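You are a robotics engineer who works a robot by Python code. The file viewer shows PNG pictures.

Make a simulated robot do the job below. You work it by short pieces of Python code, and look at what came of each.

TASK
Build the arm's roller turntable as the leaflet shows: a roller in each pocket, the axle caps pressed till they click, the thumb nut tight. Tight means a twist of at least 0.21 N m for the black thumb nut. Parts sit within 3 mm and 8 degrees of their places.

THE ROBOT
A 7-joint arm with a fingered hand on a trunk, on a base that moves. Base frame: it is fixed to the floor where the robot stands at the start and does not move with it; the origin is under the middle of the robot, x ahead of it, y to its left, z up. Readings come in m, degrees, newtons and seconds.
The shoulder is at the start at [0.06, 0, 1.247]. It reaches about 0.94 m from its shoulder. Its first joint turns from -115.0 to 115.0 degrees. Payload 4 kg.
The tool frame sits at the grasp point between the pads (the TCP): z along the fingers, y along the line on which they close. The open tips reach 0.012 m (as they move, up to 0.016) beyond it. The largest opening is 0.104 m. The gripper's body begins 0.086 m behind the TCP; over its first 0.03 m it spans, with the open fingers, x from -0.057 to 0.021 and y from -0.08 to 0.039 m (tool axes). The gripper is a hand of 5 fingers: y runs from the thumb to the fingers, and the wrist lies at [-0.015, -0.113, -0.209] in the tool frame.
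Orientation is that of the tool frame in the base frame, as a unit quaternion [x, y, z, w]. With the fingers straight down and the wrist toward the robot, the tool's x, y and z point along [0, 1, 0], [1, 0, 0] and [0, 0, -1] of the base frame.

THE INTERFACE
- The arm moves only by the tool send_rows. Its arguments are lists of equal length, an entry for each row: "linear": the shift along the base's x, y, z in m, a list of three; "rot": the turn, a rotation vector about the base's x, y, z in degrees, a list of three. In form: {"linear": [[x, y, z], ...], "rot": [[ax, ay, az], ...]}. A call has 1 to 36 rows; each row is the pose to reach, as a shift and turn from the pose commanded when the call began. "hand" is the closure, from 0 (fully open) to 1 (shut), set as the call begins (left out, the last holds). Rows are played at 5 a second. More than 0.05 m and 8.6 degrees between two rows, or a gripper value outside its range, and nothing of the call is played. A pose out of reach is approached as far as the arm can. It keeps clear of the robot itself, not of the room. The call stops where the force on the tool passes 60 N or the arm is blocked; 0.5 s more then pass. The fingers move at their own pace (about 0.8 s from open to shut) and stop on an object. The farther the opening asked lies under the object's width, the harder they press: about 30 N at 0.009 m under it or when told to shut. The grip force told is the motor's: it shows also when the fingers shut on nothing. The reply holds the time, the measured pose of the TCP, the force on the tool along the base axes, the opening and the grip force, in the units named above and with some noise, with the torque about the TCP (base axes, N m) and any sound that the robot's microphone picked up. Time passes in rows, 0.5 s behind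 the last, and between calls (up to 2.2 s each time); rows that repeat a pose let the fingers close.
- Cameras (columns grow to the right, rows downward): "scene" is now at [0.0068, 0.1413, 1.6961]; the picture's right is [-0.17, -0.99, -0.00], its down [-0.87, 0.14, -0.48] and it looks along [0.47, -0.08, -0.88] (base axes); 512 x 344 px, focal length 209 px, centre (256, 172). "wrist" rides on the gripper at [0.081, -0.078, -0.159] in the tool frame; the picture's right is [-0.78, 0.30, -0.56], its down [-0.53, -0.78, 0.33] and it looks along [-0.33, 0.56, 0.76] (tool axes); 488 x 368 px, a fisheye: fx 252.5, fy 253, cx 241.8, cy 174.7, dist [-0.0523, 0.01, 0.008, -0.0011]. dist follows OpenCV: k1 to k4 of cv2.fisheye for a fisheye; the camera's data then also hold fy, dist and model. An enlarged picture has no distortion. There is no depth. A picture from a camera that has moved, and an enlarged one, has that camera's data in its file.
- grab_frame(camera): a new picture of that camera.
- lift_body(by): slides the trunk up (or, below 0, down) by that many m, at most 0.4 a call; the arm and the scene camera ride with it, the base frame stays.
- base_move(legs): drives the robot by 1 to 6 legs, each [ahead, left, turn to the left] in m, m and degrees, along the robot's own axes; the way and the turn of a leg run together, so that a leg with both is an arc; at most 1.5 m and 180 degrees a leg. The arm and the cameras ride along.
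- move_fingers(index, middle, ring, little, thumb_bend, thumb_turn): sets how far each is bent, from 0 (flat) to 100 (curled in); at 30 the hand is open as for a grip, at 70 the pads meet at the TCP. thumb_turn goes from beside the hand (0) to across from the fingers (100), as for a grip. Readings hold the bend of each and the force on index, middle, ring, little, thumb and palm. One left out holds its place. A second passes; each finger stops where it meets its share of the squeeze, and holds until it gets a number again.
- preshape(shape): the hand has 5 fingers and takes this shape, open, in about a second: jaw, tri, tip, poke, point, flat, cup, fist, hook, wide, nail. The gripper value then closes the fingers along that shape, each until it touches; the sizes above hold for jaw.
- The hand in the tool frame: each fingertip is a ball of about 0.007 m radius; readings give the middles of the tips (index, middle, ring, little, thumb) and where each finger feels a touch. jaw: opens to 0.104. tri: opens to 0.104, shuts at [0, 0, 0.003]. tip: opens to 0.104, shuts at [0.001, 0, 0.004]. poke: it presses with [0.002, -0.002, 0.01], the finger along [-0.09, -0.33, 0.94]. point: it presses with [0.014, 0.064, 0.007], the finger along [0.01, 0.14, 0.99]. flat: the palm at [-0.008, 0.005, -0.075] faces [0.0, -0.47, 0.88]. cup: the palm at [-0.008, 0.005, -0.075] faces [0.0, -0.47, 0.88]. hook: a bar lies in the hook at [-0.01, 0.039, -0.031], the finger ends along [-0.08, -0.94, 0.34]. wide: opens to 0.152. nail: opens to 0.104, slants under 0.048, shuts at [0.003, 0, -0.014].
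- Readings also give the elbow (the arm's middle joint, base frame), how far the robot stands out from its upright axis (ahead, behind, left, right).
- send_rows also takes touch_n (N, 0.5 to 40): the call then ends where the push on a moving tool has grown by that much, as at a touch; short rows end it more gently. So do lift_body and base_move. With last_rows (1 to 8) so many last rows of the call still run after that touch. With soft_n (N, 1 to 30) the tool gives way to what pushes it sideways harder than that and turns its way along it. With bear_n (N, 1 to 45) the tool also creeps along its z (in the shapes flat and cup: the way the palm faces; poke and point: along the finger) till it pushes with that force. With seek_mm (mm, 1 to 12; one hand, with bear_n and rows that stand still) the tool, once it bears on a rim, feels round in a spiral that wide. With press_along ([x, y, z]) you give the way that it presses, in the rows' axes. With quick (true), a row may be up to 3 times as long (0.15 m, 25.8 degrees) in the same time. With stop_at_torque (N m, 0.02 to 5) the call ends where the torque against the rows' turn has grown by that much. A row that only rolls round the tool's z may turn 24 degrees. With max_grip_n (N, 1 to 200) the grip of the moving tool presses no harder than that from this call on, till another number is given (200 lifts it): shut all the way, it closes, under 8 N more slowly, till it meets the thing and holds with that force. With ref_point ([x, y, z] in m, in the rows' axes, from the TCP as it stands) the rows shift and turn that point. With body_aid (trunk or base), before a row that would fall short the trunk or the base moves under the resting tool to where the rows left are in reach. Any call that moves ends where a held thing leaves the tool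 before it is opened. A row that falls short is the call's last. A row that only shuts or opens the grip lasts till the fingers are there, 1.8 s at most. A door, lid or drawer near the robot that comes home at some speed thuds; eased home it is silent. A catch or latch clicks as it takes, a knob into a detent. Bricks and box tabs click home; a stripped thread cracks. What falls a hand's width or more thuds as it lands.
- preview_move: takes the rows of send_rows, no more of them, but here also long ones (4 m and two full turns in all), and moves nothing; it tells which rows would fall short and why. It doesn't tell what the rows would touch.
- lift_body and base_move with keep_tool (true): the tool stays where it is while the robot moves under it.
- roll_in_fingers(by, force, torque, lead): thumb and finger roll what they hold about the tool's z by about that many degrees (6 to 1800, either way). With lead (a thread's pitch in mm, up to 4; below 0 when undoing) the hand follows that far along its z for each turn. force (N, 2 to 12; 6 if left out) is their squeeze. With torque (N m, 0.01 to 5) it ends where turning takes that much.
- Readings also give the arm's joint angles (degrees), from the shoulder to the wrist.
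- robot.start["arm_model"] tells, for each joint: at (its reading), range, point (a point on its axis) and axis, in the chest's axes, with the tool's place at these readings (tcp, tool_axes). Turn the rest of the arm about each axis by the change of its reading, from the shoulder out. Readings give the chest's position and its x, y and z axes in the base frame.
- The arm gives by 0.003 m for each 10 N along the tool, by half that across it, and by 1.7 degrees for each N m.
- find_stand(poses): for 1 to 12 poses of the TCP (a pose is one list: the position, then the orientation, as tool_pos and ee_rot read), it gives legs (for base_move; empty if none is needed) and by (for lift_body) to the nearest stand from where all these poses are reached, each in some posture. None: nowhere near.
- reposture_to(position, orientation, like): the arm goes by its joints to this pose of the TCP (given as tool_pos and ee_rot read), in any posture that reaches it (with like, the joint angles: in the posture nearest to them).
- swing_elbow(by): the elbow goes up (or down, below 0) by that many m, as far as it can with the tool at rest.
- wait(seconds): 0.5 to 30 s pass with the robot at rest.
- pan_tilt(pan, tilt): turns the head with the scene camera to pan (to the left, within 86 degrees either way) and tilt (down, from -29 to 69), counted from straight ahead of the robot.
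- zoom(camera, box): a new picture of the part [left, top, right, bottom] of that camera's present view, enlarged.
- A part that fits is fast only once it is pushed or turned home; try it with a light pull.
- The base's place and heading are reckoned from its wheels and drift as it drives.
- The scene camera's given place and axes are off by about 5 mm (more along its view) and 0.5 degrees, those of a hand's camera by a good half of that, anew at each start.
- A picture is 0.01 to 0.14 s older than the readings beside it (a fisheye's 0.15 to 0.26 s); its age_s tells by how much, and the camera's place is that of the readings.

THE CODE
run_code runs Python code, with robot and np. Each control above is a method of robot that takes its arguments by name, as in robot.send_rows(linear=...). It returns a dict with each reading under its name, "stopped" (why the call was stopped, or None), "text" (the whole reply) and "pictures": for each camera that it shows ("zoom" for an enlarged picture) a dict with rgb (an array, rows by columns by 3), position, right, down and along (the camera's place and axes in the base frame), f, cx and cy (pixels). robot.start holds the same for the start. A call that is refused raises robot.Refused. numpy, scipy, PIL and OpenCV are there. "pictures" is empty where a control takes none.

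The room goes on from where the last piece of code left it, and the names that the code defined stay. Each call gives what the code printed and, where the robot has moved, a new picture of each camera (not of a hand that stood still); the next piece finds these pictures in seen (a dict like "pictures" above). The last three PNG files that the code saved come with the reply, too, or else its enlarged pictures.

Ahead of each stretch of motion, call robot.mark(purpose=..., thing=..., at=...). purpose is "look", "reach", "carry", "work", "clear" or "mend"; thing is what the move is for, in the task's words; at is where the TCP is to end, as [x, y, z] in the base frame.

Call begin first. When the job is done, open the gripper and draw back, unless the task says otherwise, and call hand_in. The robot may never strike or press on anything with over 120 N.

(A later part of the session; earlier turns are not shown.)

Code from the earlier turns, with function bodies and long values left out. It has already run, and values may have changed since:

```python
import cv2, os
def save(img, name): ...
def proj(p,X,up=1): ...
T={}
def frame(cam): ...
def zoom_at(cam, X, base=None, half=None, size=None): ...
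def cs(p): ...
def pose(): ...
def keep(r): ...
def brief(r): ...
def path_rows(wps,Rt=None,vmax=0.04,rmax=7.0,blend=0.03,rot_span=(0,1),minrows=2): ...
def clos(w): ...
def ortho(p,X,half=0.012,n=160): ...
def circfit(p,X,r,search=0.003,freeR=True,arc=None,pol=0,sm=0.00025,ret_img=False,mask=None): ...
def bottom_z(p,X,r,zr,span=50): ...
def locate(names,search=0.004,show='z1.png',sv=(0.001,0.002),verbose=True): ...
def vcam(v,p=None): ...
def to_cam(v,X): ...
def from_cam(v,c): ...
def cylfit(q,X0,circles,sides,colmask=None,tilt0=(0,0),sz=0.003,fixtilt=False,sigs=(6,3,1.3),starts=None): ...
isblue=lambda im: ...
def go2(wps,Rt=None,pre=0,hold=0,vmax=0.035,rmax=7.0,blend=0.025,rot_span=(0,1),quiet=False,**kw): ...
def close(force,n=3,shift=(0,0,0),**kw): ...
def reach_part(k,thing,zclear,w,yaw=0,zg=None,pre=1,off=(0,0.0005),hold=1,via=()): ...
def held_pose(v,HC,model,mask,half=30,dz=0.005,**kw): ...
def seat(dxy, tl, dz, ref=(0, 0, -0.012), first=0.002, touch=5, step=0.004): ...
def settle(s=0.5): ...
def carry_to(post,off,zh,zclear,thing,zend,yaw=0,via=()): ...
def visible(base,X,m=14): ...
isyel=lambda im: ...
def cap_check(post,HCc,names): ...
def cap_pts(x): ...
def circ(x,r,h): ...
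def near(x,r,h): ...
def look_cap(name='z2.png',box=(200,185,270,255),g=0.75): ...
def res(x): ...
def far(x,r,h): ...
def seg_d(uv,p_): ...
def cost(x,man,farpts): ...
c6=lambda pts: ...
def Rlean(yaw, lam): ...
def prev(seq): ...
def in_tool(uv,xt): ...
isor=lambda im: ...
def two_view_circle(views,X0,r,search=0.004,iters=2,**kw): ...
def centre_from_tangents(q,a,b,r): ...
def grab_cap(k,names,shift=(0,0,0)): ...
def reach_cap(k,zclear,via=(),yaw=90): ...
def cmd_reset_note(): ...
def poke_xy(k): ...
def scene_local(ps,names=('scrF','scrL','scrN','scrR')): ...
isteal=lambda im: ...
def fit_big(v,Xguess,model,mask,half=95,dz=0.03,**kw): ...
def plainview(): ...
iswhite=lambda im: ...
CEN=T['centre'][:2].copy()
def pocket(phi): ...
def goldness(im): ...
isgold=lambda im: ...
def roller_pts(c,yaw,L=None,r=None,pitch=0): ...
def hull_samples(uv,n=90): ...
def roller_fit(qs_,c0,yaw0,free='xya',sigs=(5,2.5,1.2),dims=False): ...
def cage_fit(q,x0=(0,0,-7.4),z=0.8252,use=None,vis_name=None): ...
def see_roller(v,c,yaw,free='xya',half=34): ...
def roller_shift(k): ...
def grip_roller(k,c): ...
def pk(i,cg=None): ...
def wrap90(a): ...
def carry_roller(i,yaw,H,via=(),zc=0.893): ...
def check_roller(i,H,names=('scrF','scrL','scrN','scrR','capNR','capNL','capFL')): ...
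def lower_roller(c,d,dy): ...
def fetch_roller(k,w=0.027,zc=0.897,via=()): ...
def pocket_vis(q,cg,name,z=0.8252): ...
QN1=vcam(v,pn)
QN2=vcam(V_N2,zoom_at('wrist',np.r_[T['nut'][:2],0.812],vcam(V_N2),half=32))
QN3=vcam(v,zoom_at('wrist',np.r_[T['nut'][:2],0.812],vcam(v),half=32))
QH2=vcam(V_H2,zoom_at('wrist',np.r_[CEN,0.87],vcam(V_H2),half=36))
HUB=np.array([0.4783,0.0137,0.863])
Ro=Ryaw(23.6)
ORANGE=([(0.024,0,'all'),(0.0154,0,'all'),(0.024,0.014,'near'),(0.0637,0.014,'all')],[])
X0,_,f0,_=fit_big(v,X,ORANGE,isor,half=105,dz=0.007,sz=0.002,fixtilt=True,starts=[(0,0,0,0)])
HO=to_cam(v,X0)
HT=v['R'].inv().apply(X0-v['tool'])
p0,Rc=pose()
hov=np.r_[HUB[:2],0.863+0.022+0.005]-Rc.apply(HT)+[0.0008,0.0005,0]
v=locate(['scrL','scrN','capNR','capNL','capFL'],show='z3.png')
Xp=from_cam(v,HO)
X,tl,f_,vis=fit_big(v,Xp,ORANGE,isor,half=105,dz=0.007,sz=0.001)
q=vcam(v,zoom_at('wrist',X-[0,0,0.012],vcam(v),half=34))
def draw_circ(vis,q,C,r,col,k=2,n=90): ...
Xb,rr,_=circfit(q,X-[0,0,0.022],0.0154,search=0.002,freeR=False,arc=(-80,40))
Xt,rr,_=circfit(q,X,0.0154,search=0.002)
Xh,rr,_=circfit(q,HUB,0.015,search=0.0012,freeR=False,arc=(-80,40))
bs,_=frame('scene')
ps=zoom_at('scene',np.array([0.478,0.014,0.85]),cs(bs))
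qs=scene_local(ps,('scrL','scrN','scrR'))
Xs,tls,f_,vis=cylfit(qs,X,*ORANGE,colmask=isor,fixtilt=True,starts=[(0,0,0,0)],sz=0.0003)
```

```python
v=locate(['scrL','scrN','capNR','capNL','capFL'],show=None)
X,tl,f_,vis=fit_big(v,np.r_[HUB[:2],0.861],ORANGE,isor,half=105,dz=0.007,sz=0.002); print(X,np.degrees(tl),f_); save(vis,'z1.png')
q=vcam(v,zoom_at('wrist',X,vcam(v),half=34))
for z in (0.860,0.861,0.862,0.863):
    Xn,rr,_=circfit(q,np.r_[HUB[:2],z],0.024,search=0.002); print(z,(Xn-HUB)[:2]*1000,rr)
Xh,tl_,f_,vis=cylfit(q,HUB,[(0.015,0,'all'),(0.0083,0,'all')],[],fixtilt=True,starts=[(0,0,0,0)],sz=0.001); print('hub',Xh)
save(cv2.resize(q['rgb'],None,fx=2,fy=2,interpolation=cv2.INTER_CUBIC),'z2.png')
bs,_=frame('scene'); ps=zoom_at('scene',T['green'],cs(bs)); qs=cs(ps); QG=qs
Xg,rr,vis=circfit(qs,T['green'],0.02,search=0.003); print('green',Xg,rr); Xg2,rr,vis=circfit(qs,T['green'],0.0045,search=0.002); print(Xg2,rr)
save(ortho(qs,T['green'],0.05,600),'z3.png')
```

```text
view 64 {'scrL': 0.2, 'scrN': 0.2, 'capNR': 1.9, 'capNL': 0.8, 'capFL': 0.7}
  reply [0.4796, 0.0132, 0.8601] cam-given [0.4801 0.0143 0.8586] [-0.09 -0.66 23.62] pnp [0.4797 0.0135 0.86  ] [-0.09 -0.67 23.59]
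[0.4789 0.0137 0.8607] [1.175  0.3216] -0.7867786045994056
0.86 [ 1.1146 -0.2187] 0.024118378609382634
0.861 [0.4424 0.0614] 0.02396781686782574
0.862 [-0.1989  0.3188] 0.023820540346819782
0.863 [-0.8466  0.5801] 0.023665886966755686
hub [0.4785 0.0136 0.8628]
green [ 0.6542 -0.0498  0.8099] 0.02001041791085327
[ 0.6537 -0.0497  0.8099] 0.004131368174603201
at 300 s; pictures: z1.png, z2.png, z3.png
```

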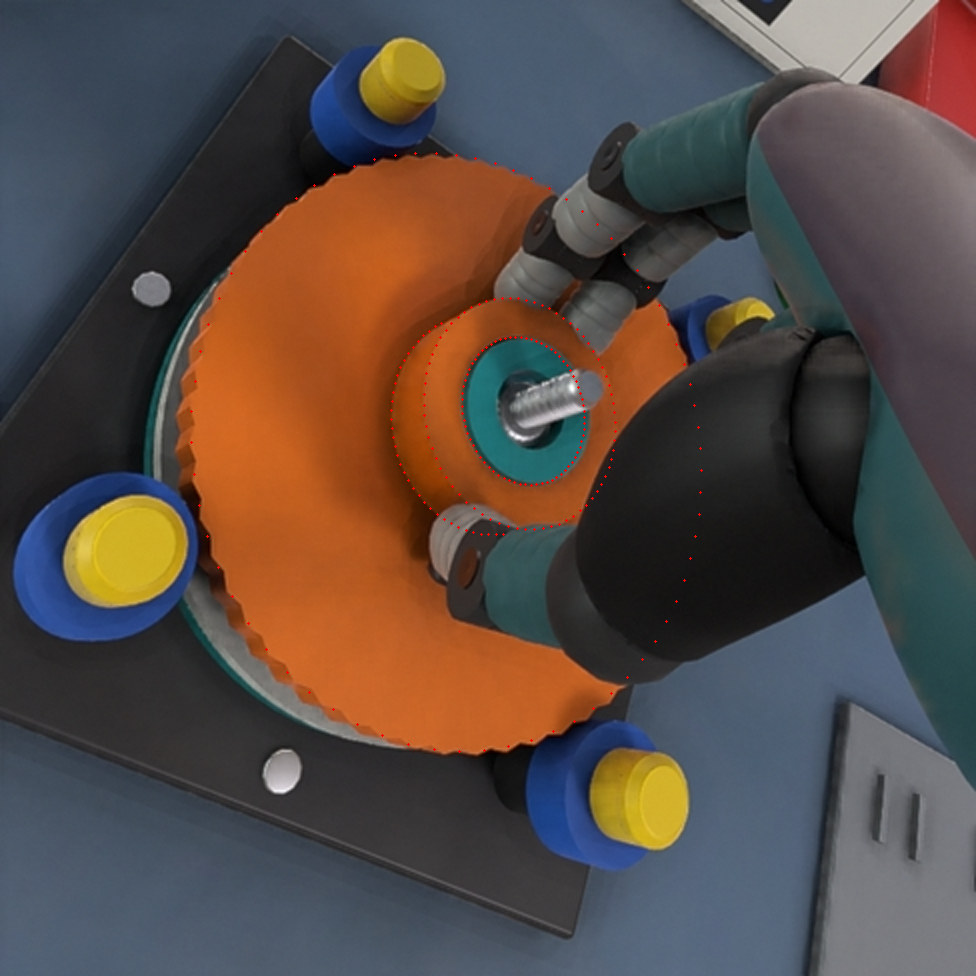

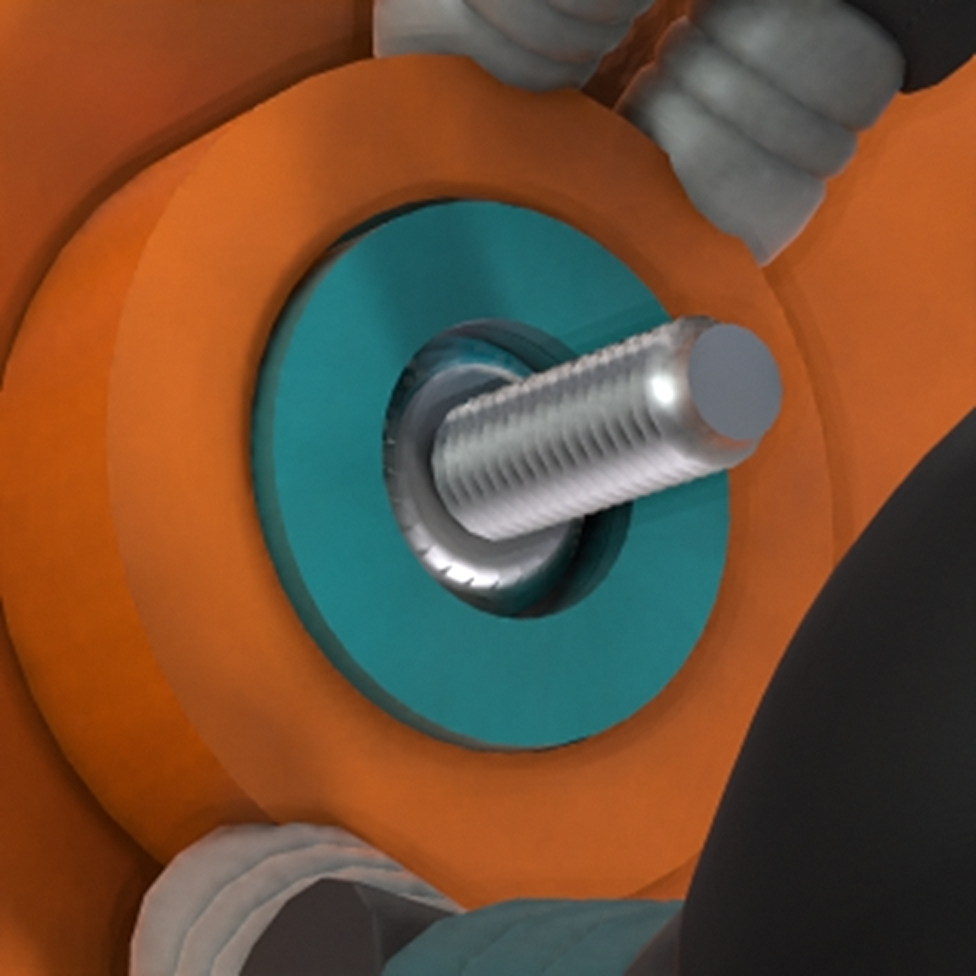

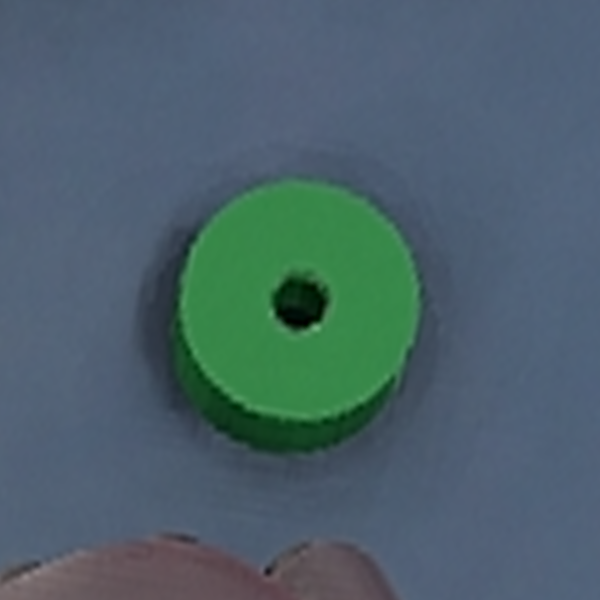

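```python
bs,_=frame('scene'); ps=zoom_at('scene',np.array([0.69,-0.06,0.81]),cs(bs)); qs=cs(ps)
im=ortho(qs,np.array([0.69,-0.06,0.8022]),0.10,800).astype(np.uint8).copy()
GC=np.array([0.6541,-0.0498,0.8102])
for pt in ([0.008,0.034,0],[-0.009,0.034,0],[0,-0.034,0],[-0.058,0.045,0],[-0.058,-0.02,0],[0.02,0.06,0]):
    w_=GC+Ro.apply(pt); cv2.circle(im,(int(400-(w_[1]+0.06)*4000),int(400-(w_[0]-0.69)*4000)),8,(255,255,0),2)
save(im,'z1.png')
p0,Rc=pose()
prev([([p0[0],p0[1],0.914],Rc),(np.r_[GC[:2],0.9],Ro),(np.r_[GC[:2],0.813],Ro),(np.r_[GC[:2],0.92],Ro),(np.r_[CEN,0.92],Ro),(np.r_[CEN,0.87],Ro)])
```

```text
every row is in reach
fingertips at the last pose, as now bent (base frame): [[0.499, 0.034, 0.864], [0.506, 0.018, 0.864], [0.484, -0.009, 0.933], [0.487, -0.02, 0.939], [0.451, 0.005, 0.865]]
at 300 s; pictures: scene, wrist, z1.png
```

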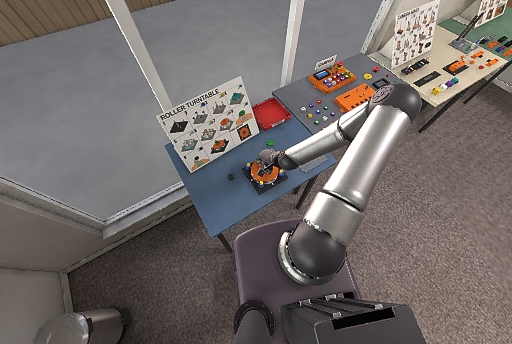

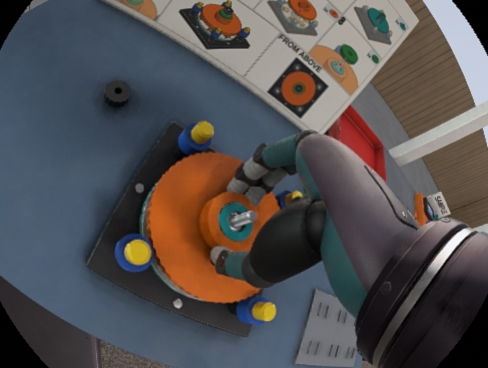

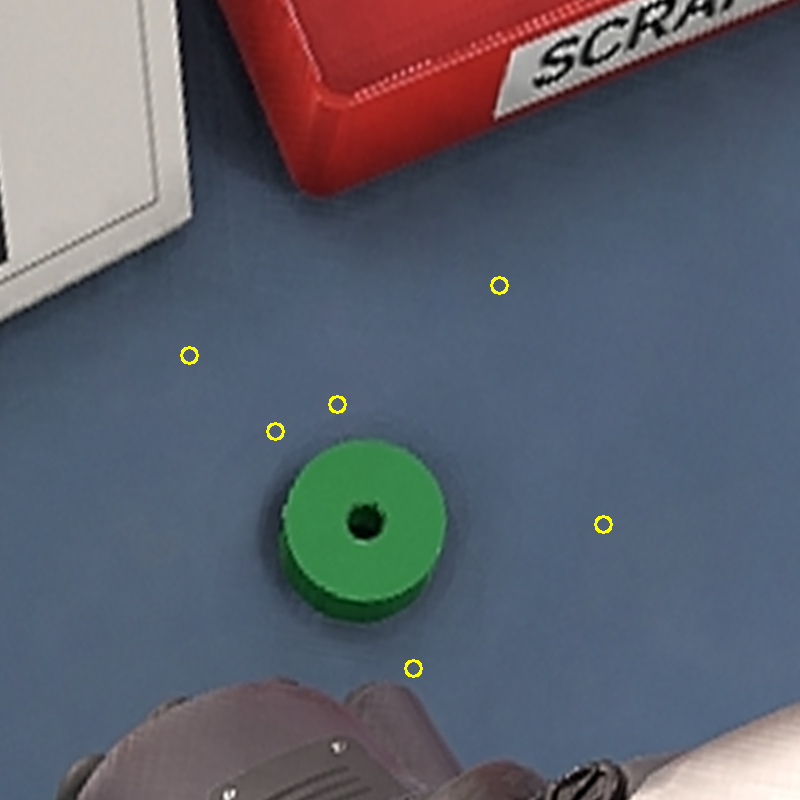

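```python
p0,Rc=pose(); tgt=GC+[0.001,0.0005,0]-Ro.apply([0,-0.0007,0]); tgt[2]=0.8135
robot.mark(purpose='reach',thing='green washer',at=tgt.tolist())
P_,Q=path_rows([[p0[0],p0[1],0.918],[tgt[0]-0.01,tgt[1],0.905],[tgt[0],tgt[1],0.826]],Ro,0.033,7.0,0.02,(0.2,0.9))
P_=np.r_[[[0,0,0.001]],P_,np.repeat(P_[-1:],4,0)]; Q=np.r_[np.zeros((1,3)),Q,np.repeat(Q[-1:],4,0)]
r=keep(robot.send_rows(linear=P_.tolist(),rot=Q.tolist(),hand=clos(0.055))); brief(r); print(r['fingertips'])
def isgreen(im): return (im[...,1]>1.35*im[...,0])&(im[...,1]>1.25*im[...,2])
GREEN=([(0.020,0,'all'),(0.0043,0,'all'),(0.020,0.008,'near')],[])
v=plainview(); X,tl,f_,vis=fit_big(v,GC,GREEN,isgreen,half=42,dz=0.003,fixtilt=True,starts=[(0,0,0,0)],sz=0.002); print(X,f_,v['tool'],v['R'].inv().apply(X-v['tool'])); save(vis,'z1.png')
q=vcam(v,zoom_at('wrist',X,vcam(v),half=32)); print(bottom_z(q,X,0.02,(X[2]-0.012,X[2]-0.003))); print(circfit(q,X,0.0045,search=0.0015)[:2],circfit(q,X,0.02,search=0.0015)[:2])
bs,_=frame('scene'); ps=zoom_at('scene',np.array([0.478,0.014,0.83]),cs(bs)); save(cv2.resize(ps['rgb'],None,fx=2,fy=2,interpolation=cv2.INTER_CUBIC),'z2.png')
```

```text
t 304.3 pos [ 0.6554 -0.0485  0.8237] rot [-0.41 -0.08 23.57] F [0.6, -0.1, -0.6] M [0.0, -0.02, 0.01] w 0.0549 gf 0.1 ff [0.1, 0.1, 0.0, 0.0, 0.1, 0.0] stopped None
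    mean force : [-0.01, 0.17, 0.17]
    joints allow a turn about the tool's z of : [160.0, -90.0]
[[0.0088, 0.035, 0.0038], [-0.0085, 0.0342, 0.0038], [-0.0246, -0.0069, -0.0554], [-0.0364, -0.0077, -0.0617], [-0.0001, -0.0343, 0.0032]]
[ 0.6559 -0.049   0.8071] -0.9064338739891685 [ 0.6554 -0.0472  0.8234] [-0.0017 -0.0003  0.0162]
[(np.float64(0.7993), np.float64(1.0))]
(array([ 0.6556, -0.0488,  0.8071]), np.float64(0.00434964064589775)) (array([ 0.6561, -0.049 ,  0.8071]), np.float64(0.02004091076249667))
at 304 s; pictures: scene, wrist, z1.png, z2.png
```

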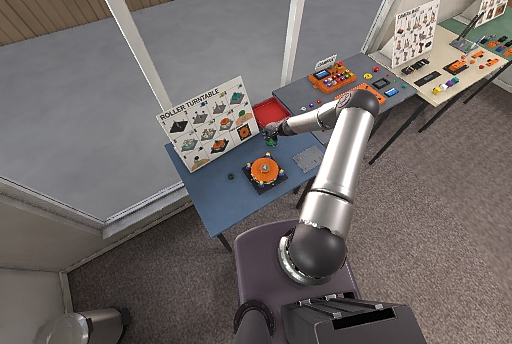

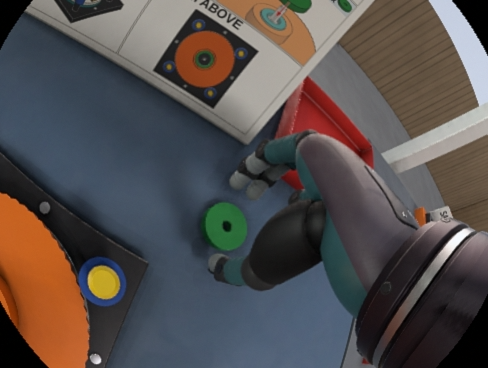

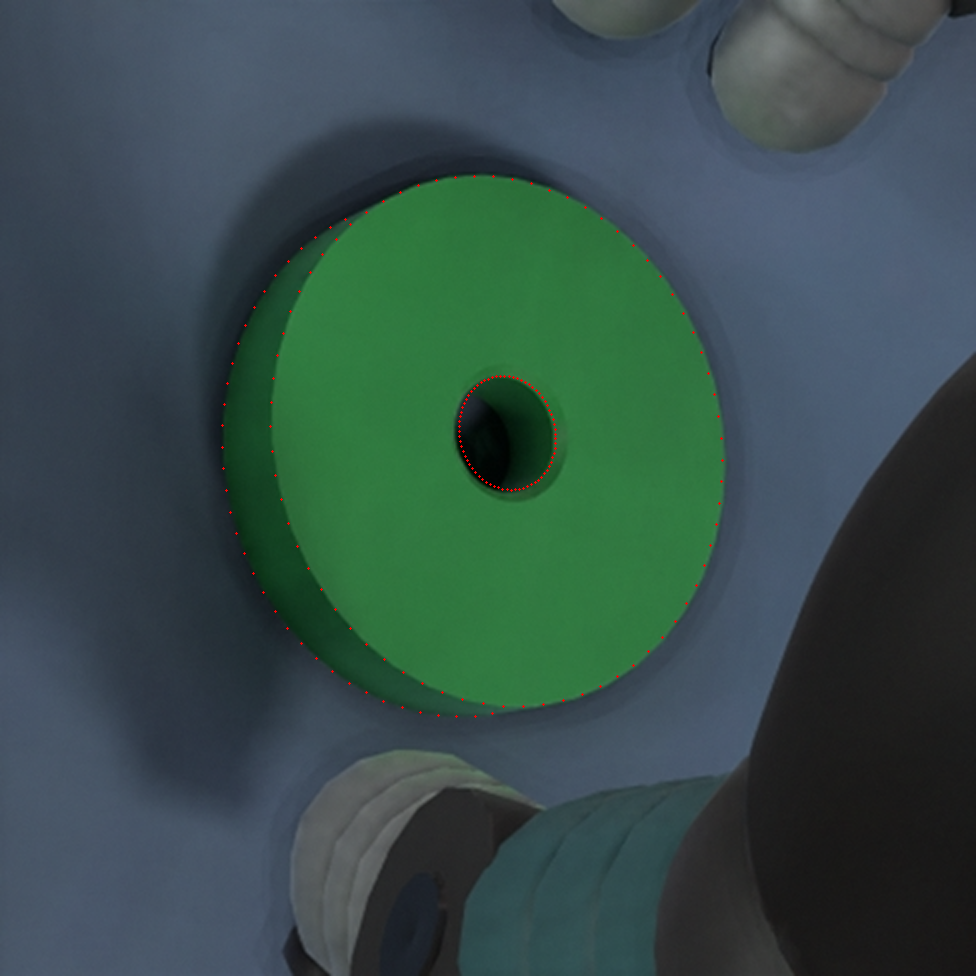

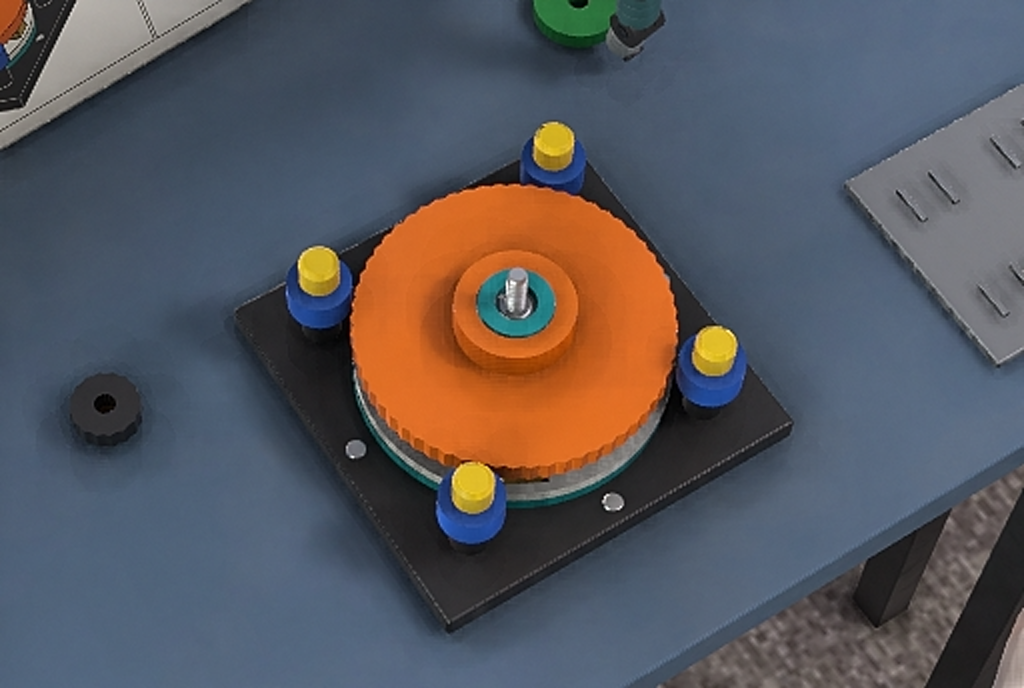

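```python
p0,Rc=pose(); d=Rc.apply([-0.0016,0.0002,0])
L=[[d[0]*0.6,d[1]*0.6,-0.004],[d[0],d[1],-0.008]]+[[d[0],d[1],z] for z in (-0.0105,-0.0122,-0.0137,-0.015)]
r=keep(robot.send_rows(linear=np.array(L).tolist(),rot=[[0,0,0]]*len(L),touch_n=2,hand=clos(0.05))); brief(r)
v=plainview(); X,tl,f_,vis=fit_big(v,X,GREEN,isgreen,half=42,dz=0.003,fixtilt=True,starts=[(0,0,0,0)],sz=0.003); print(X,f_,v['tool'],v['R'].inv().apply(X-v['tool'])); save(vis,'z1.png')
```

```text
t 306.1 pos [ 0.6577 -0.0499  0.8123] rot [-0.33  0.   23.51] F [-0.4, 0.8, -0.5] M [-0.03, -0.01, -0.02] w 0.0498 gf 0.1 ff [0.1, 0.0, 0.0, 0.0, 0.1, 0.1] stopped stopped in row 6: the force on the tool changed by as much as was asked; the commanded pose now lies on the row's line, as far along as the tool got
    joints allow a turn about the tool's z of : [150.0, -80.0]
    stopped in row 6 : the force on the tool changed by as much as was asked; the commanded pose now lies on the row's line, as far along as the tool got
[ 0.6566 -0.0507  0.8068] -0.8583513969342927 [ 0.6575 -0.0508  0.8111] [ 0.0005 -0.0007  0.0043]
at 306 s; pictures: scene, wrist, z1.png
```

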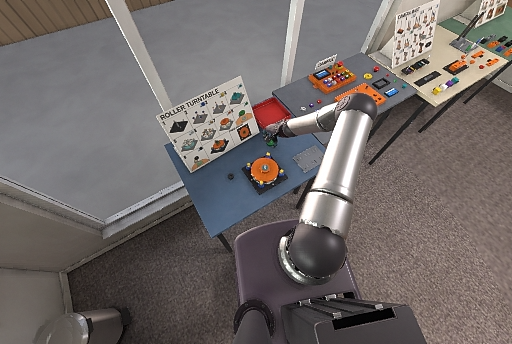

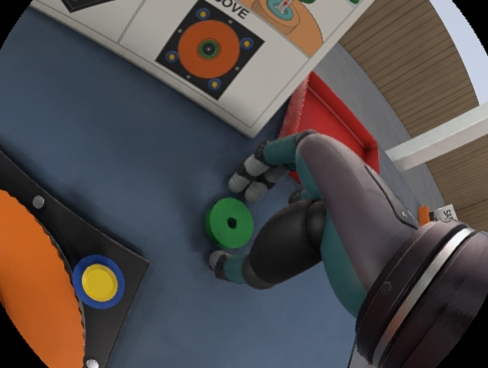

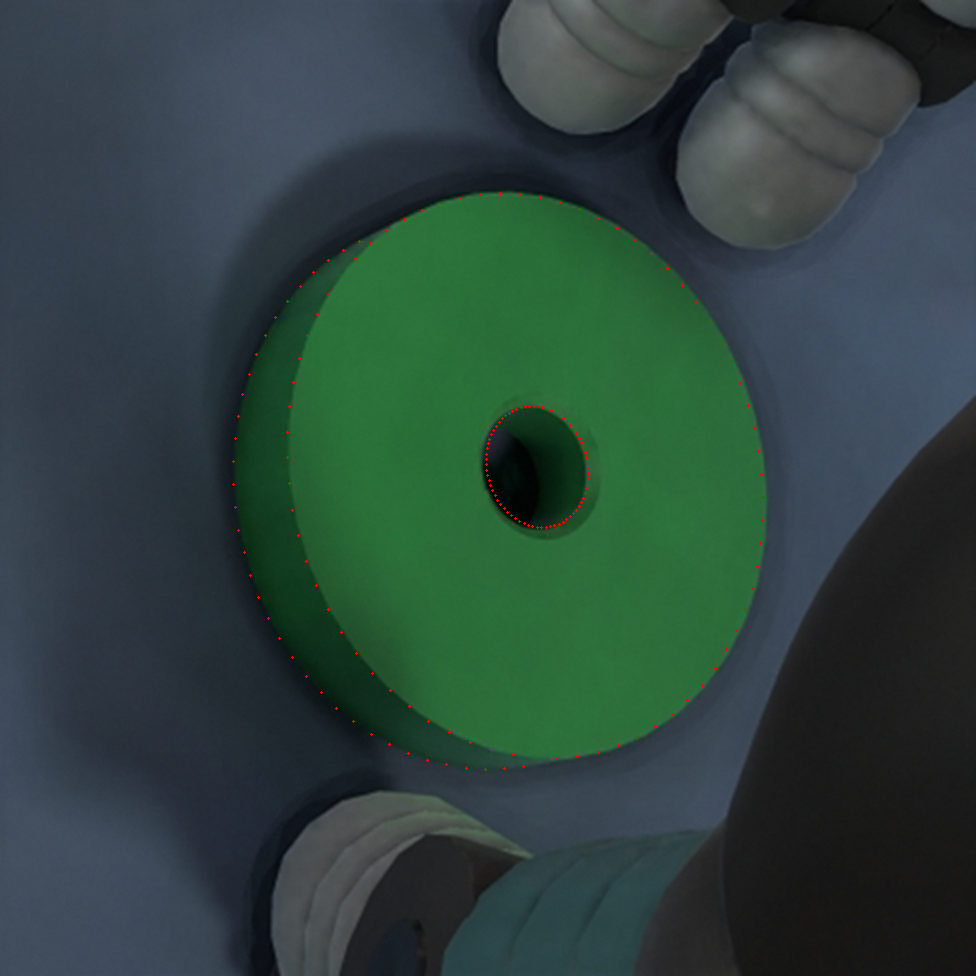

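```python
r=close(8,n=6,shift=(0,0,-0.0014)); print(r['fingertips'])
v=plainview(); X,tl,f_,vis=fit_big(v,X,GREEN,isgreen,half=42,dz=0.003,sz=0.003); print(X,np.degrees(tl),f_,v['tool'],v['R'].inv().apply(X-v['tool'])); save(vis,'z1.png')
```

```text
t 307.9 pos [ 0.6576 -0.0499  0.8123] rot [-0.33  0.   23.51] F [-1.1, -0.5, 4.0] M [0.01, 0.04, 0.0] w 0.0316 gf 7.8 ff [5.6, 4.4, 0.0, 0.0, 9.8, 0.0] stopped None
    mean force : [-0.63, -0.13, 4.09]
    touch : [[0.0092, 0.0181, 0.0056], [-0.0076, 0.0166, 0.0052], None, None, [0.0, -0.0242, 0.0052]]
    joints allow a turn about the tool's z of : [150.0, -80.0]
[[0.0093, 0.0214, 0.0032], [-0.009, 0.0209, 0.0043], [-0.0252, -0.0068, -0.0622], [-0.036, -0.0081, -0.0677], [-0.0001, -0.027, 0.0033]]
[ 0.6553 -0.0517  0.8059] [-0.9891 -0.4012] -0.7534466499947475 [ 0.6573 -0.0509  0.811 ] [ 0.0001 -0.0022  0.0052]
at 308 s; pictures: scene, wrist, z1.png
```

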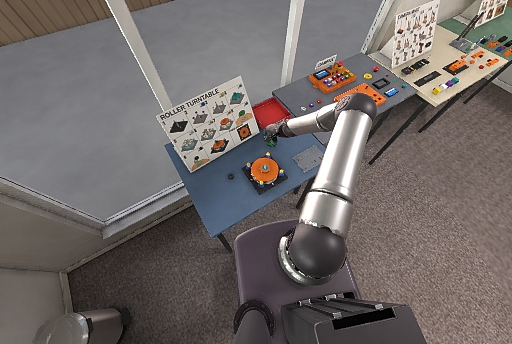

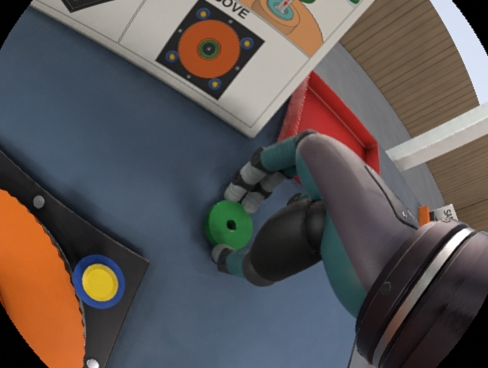

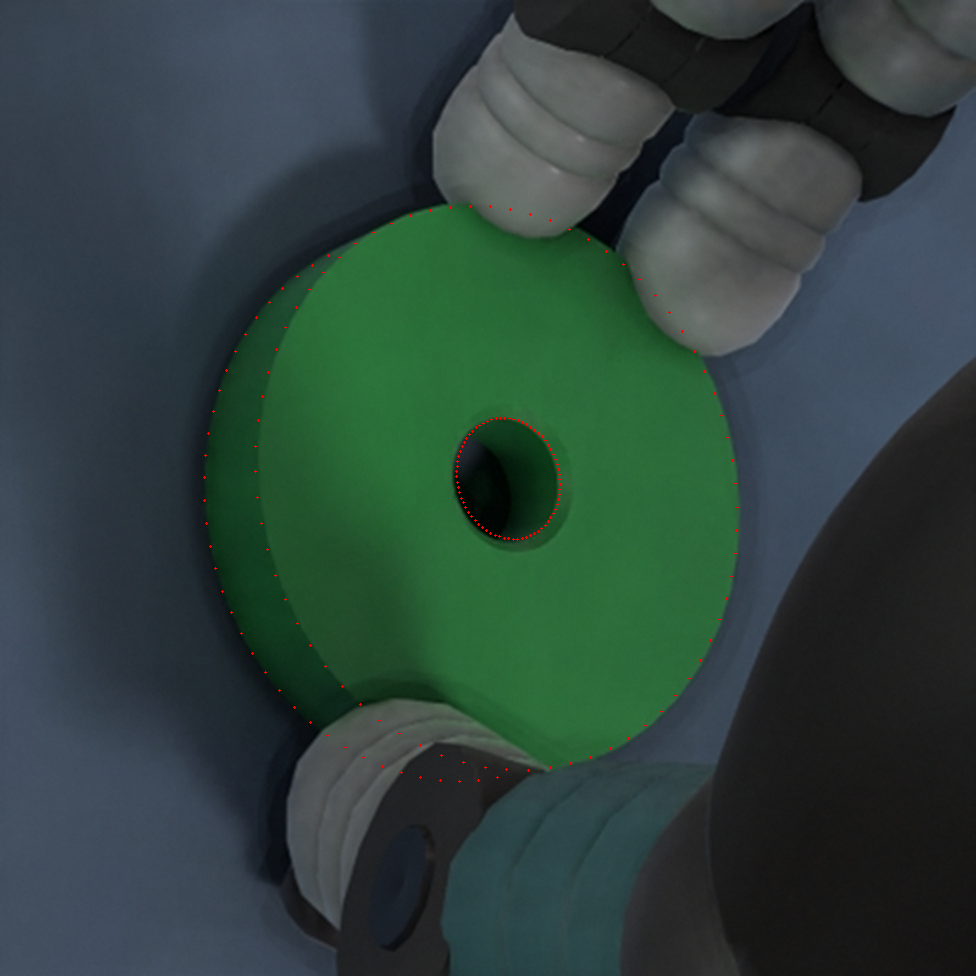

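```python
HG=to_cam(v,X); robot.mark(purpose='carry',thing='green washer',at=[0.479,0.014,0.876])
r=keep(robot.send_rows(linear=[[0,0,z] for z in (0.003,0.008,0.013,0.015,0.015,0.015)],rot=[[0,0,0]]*6)); brief(r); print(r['fingertips'])
v=plainview(); Xp=from_cam(v,HG); X,tl,f_,vis=fit_big(v,Xp,GREEN,isgreen,half=42,dz=0.003,sz=0.003); print(Xp,X,np.degrees(tl),f_,v['tool'],v['R'].inv().apply(X-v['tool'])); save(vis,'z1.png')
```

```text
t 309.4 pos [ 0.6554 -0.0492  0.8256] rot [-0.33  0.   23.51] F [-0.9, 0.4, -0.4] M [0.02, -0.02, -0.01] w 0.0315 gf 7.8 ff [3.9, 4.2, 0.1, 0.0, 7.6, 0.0] stopped None
    mean force : [-0.06, 0.05, -0.12]
    touch : [[0.0077, 0.0172, 0.0038], [-0.0064, 0.0166, 0.0041], None, None, [-0.0008, -0.0221, 0.0047]]
    joints allow a turn about the tool's z of : [160.0, -90.0]
[[0.0093, 0.0214, 0.0032], [-0.009, 0.0209, 0.0043], [-0.0259, -0.0047, -0.0644], [-0.0359, -0.0057, -0.0706], [-0.0001, -0.027, 0.0033]]
[ 0.6541 -0.0505  0.821 ] [ 0.6542 -0.0504  0.8207] [ 0.4046 -0.9319] -0.754870391886365 [ 0.6562 -0.0497  0.8261] [ 0.0002 -0.0021  0.0054]
at 309 s; pictures: scene, wrist, z1.png
```

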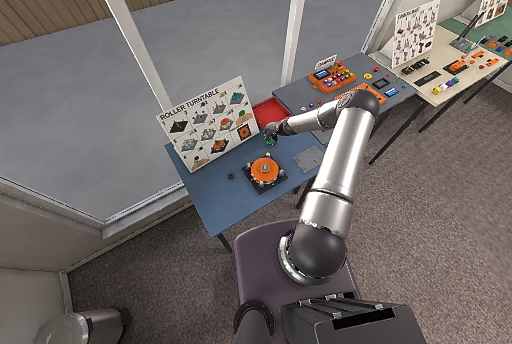

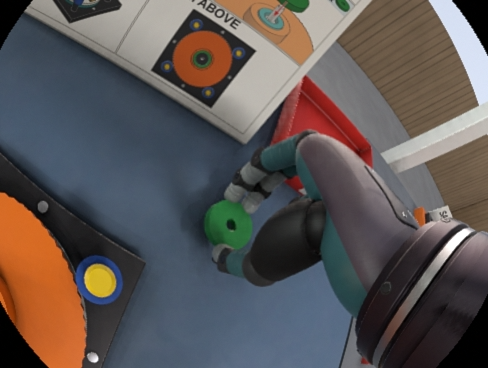

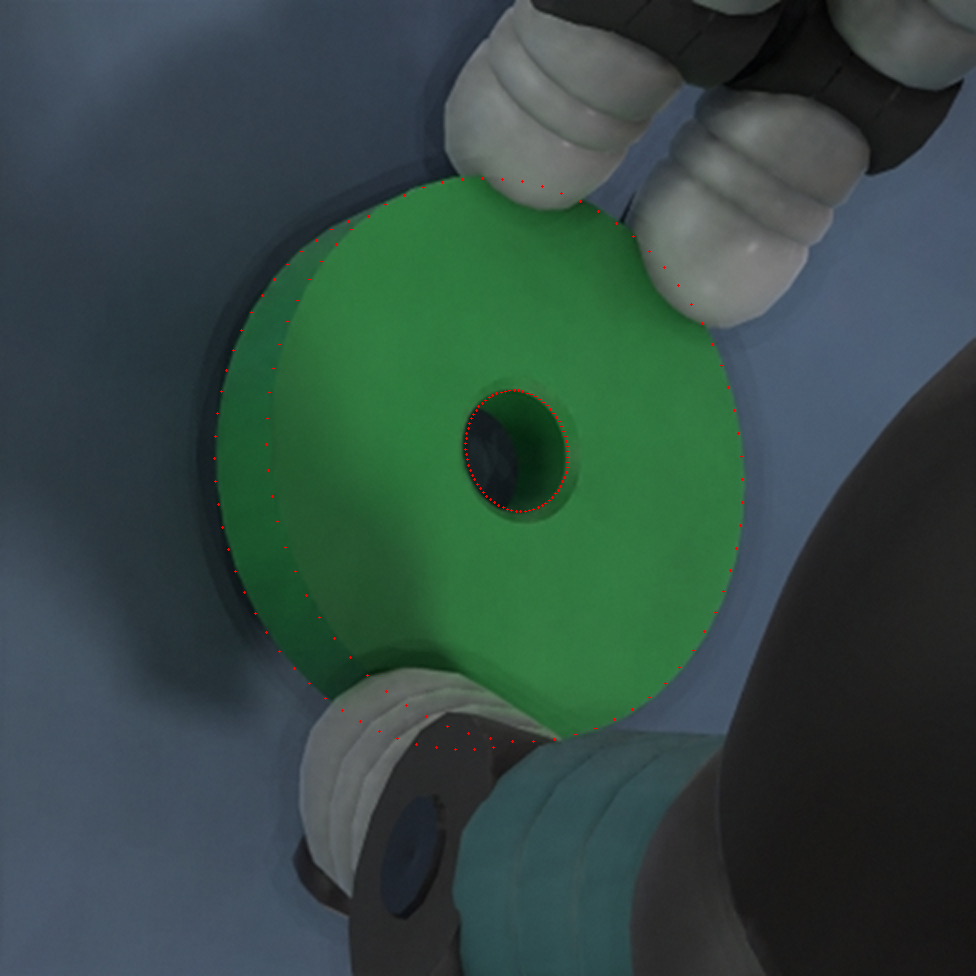

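```python
HG=to_cam(v,X); HT=v['R'].inv().apply(X-v['tool']); p0,Rc=pose()
hov=np.r_[CEN,0.8845+0.0035+0.008]-Ro.apply(HT)+[0.0003,0.0003,-0.0005]
r=go2([[p0[0]-0.005,p0[1]+0.002,0.912],[hov[0],hov[1],0.914],hov],Ro,vmax=0.028,hold=5,blend=0.03)
v=locate(['scrL','scrN','capNR','capNL','capFL'],show=None)
Xp=from_cam(v,HG); X,tl,f_,vis=fit_big(v,Xp,GREEN,isgreen,half=42,dz=0.003,sz=0.001); print(Xp,X,np.degrees(tl),f_,v['R'].inv().apply(X-v['tool'])); save(vis,'z1.png')
q=vcam(v,zoom_at('wrist',X-[0,0,0.012],vcam(v),half=45))
vis=cv2.resize((255*(q['rgb']/255.)**0.7).astype(np.uint8),None,fx=2,fy=2,interpolation=cv2.INTER_CUBIC)
draw_circ(vis,q,HUB,0.015,(255,255,255)); draw_circ(vis,q,X-[0,0,0.008],0.0043,(255,255,0),n=30); draw_circ(vis,q,np.r_[CEN,0.8845],0.003,(255,0,255),n=30); draw_circ(vis,q,np.r_[HUB[:2],0.8607],0.024,(0,0,255))
save(vis,'z2.png')
bs,_=frame('scene'); ps=zoom_at('scene',np.array([0.478,0.014,0.87]),cs(bs)); save(cv2.resize(ps['rgb'],None,fx=2,fy=2,interpolation=cv2.INTER_CUBIC),'z3.png')
```

```text
t 313.2 pos [0.4819 0.0148 0.9003] rot [-0.08  0.24 23.51] F [-0.4, -0.1, -0.1] M [0.0, -0.03, 0.02] w 0.0309 gf 7.6 ff [4.1, 4.1, 0.0, 0.0, 7.1, 0.0] stopped None
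    mean force : [-0.03, 0.09, -0.4]
    touch : [[0.0078, 0.0169, 0.0038], [-0.006, 0.0166, 0.004], None, None, [-0.0005, -0.0223, 0.0051]]
    joints allow a turn about the tool's z of : [360.0, -200.0]
view 65 {'scrL': 0.2, 'scrN': 0.3, 'capNR': 2.3, 'capNL': 1.1, 'capFL': 0.6}
  reply [0.4819, 0.0148, 0.9003] cam-given [0.4815 0.0146 0.9018] [-0.32  0.27 23.61] pnp [0.4808 0.0139 0.9015] [-0.25  0.24 23.57]
[0.4787 0.0133 0.8962] [0.4788 0.0132 0.8958] [1.4724 0.0803] -0.8048170471723157 [ 0.0001 -0.002   0.0058]
at 313 s; pictures: scene, wrist, z1.png, z2.png, z3.png
```

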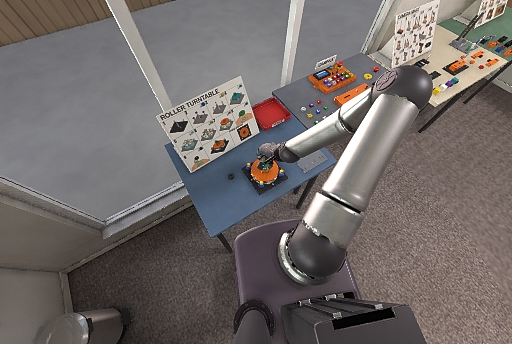

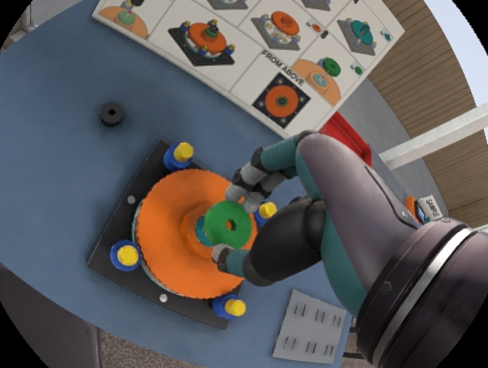

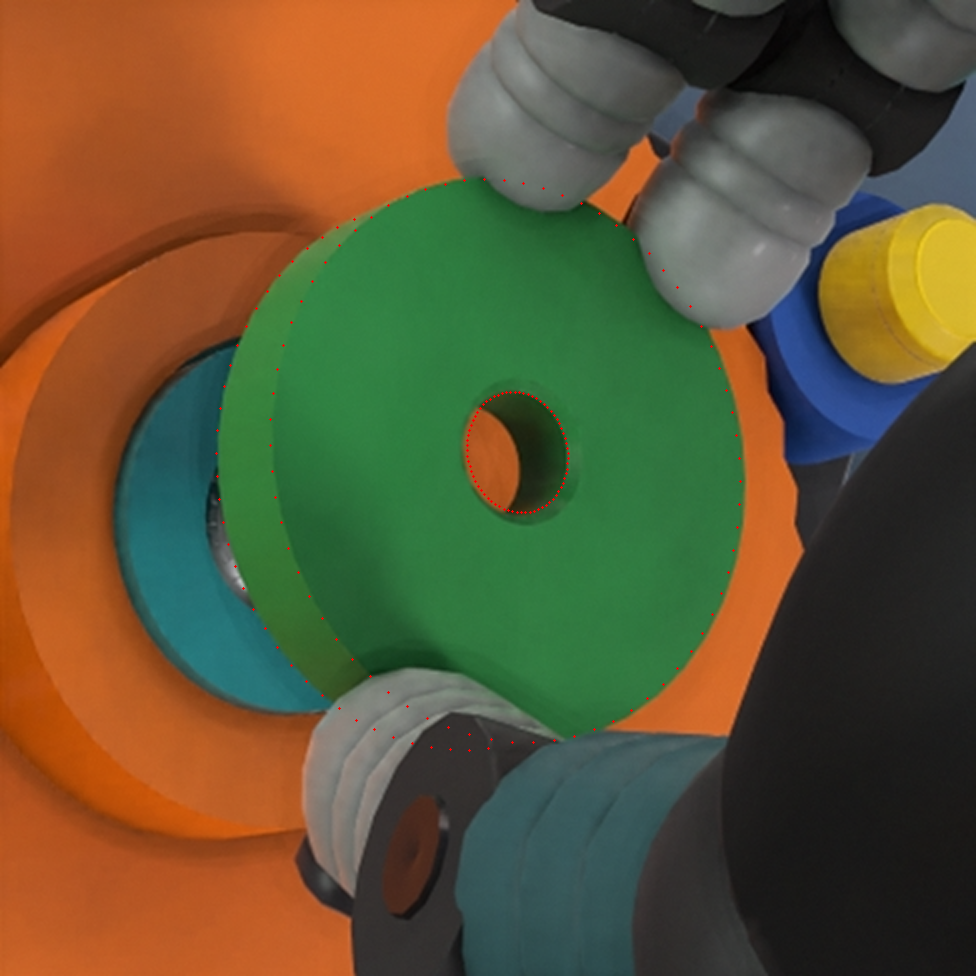

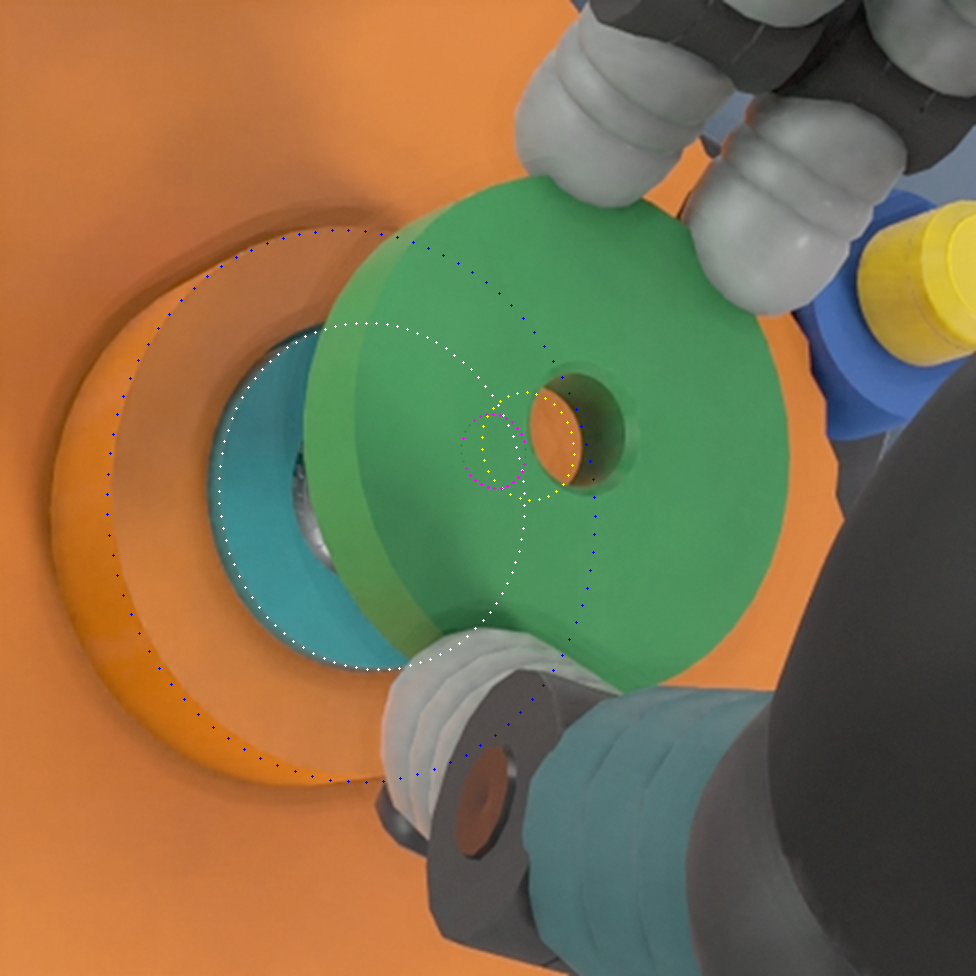

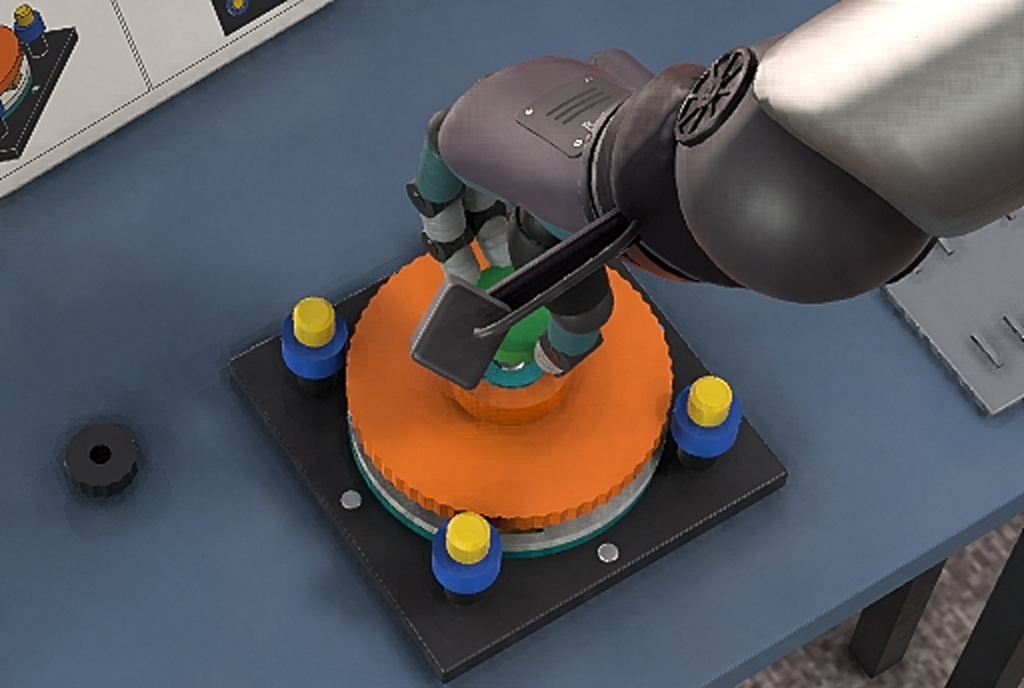

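```python
r=seat(np.array([-0.0007,0.0008]),np.radians([0.6,0.0]),-0.027,ref=(-0.002,-0.0007,-0.0135),first=0.002,touch=3,step=0.004)
look_cap('z1.png',(175,170,285,280),0.9)
```

```text
t 315.4 pos [0.4809 0.0153 0.8738] rot [-0.82  0.   23.67] F [1.1, -0.1, 1.4] M [-0.01, 0.05, -0.03] w 0.0308 gf 8.0 ff [3.8, 4.7, 0.1, 0.0, 8.1, 0.0] stopped None
    touch : [[0.0079, 0.0173, 0.0039], [-0.0058, 0.0174, 0.004], None, None, [-0.0003, -0.0217, 0.0042]]
    joints allow a turn about the tool's z of : [360.0, -200.0]
at 316 s; pictures: scene, wrist, z1.png
```

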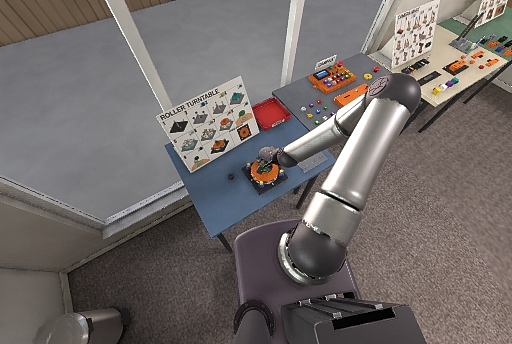

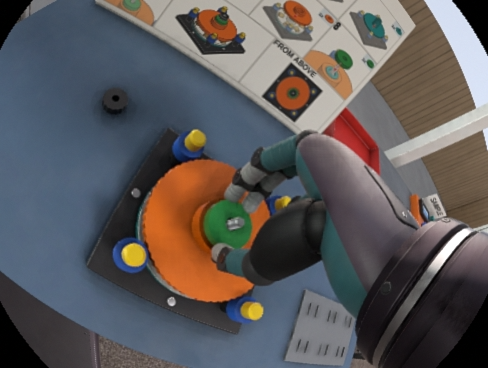

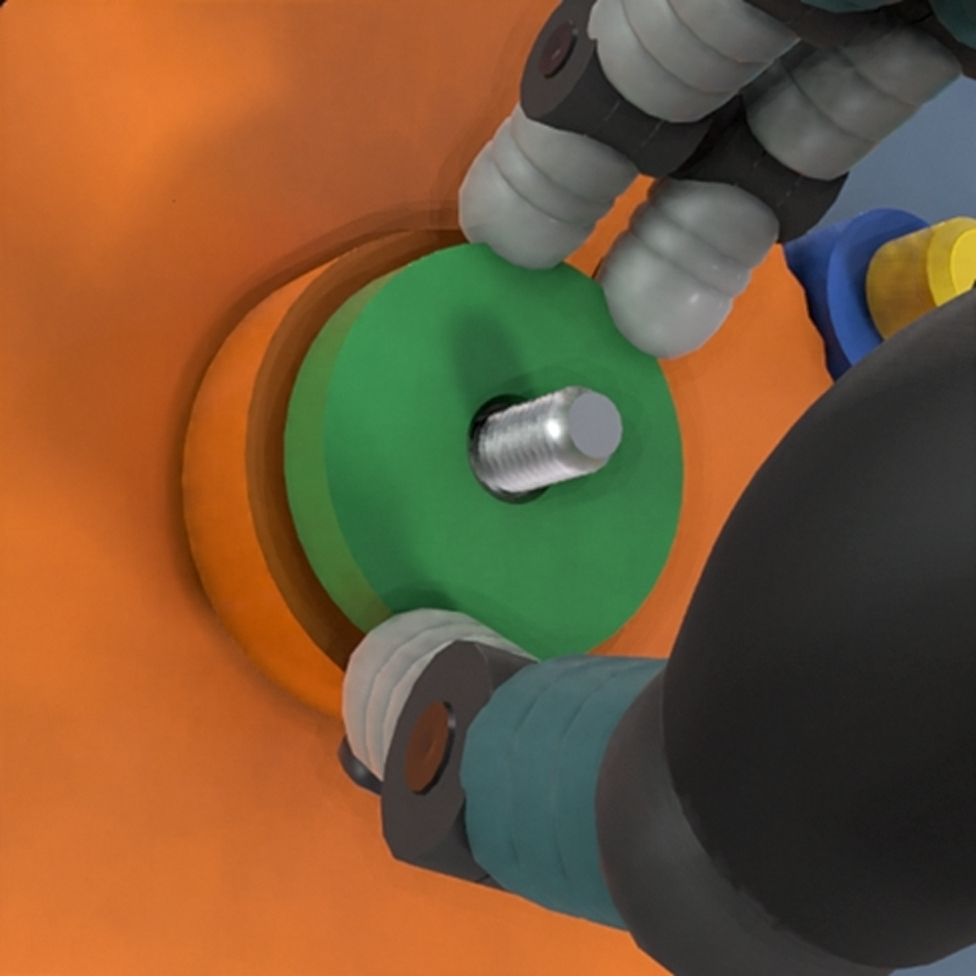

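```python
v=locate(['scrL','scrN','capNR','capNL','capFL'],show=None)
X,tl,f_,vis=fit_big(v,np.r_[CEN,0.871],GREEN,isgreen,half=42,dz=0.003,sz=0.002); print('washer',X,np.degrees(tl),f_)
QN4=vcam(v,zoom_at('wrist',np.r_[T['nut'][:2],0.812],vcam(v),half=24))
bs,_=frame('scene'); ps=zoom_at('scene',np.array([0.48,0.10,0.82]),cs(bs)); qs=scene_local(ps,('scrL','scrN','scrR')); QNS=qs
ims=[]
for z in (0.816,0.817,0.818,0.819):
    out=[]
    for Q in (QN1,QN2,QN3,QN4,QNS):
        Xn,rr,vis=circfit(Q,np.r_[T['nut'][:2],z],0.004,search=0.004); out.append(np.r_[Xn[:2],rr])
    print(z,np.round(np.array(out)*1000,1).tolist())
def br(q): return dict(q,rgb=(255*(q['rgb']/255.)**0.5).astype(np.uint8))
save(np.hstack([ortho(br(Q),np.r_[T['nut'][:2],0.8172],0.025,400) for Q in (QN1,QN4,QNS)]).astype(np.uint8),'z1.png')
pl=robot.zoom(camera='wrist',box=[95,0,165,50])['pictures']['zoom']; save(pl['rgb'],'z2.png')
save(br(QN4)['rgb'],'z3.png')
```

```text
view 66 {'scrL': 0.2, 'scrN': 0.1, 'capNR': 2.6, 'capNL': 0.5, 'capFL': 1.0}
  reply [0.4809, 0.0153, 0.8738] cam-given [0.4805 0.0136 0.8746] [-0.96  0.08 23.6 ] pnp [0.4806 0.0146 0.8753] [-0.87  0.01 23.58]
washer [0.4791 0.014  0.8689] [-1.3652 -0.8216] -0.6360035629801493
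scene offset [-0.3116 -0.0297  0.    ] [0.087  0.2199 0.    ]
0.816 [[486.2, 176.6, 4.3], [486.4, 176.7, 4.3], [485.8, 177.0, 4.3], [485.7, 176.8, 4.3], [485.9, 176.5, 4.2]]
0.817 [[485.4, 176.3, 4.3], [485.5, 176.3, 4.3], [485.2, 176.1, 4.3], [485.2, 176.3, 4.3], [485.4, 176.4, 4.2]]
0.818 [[484.6, 176.0, 4.3], [484.6, 176.0, 4.3], [484.6, 175.3, 4.3], [484.8, 175.8, 4.3], [484.8, 176.4, 4.1]]
0.819 [[483.7, 175.8, 4.3], [483.7, 175.7, 4.3], [484.0, 174.5, 4.2], [484.3, 175.2, 4.3], [484.3, 176.4, 4.1]]
at 316 s; pictures: z1.png, z2.png, z3.png
```

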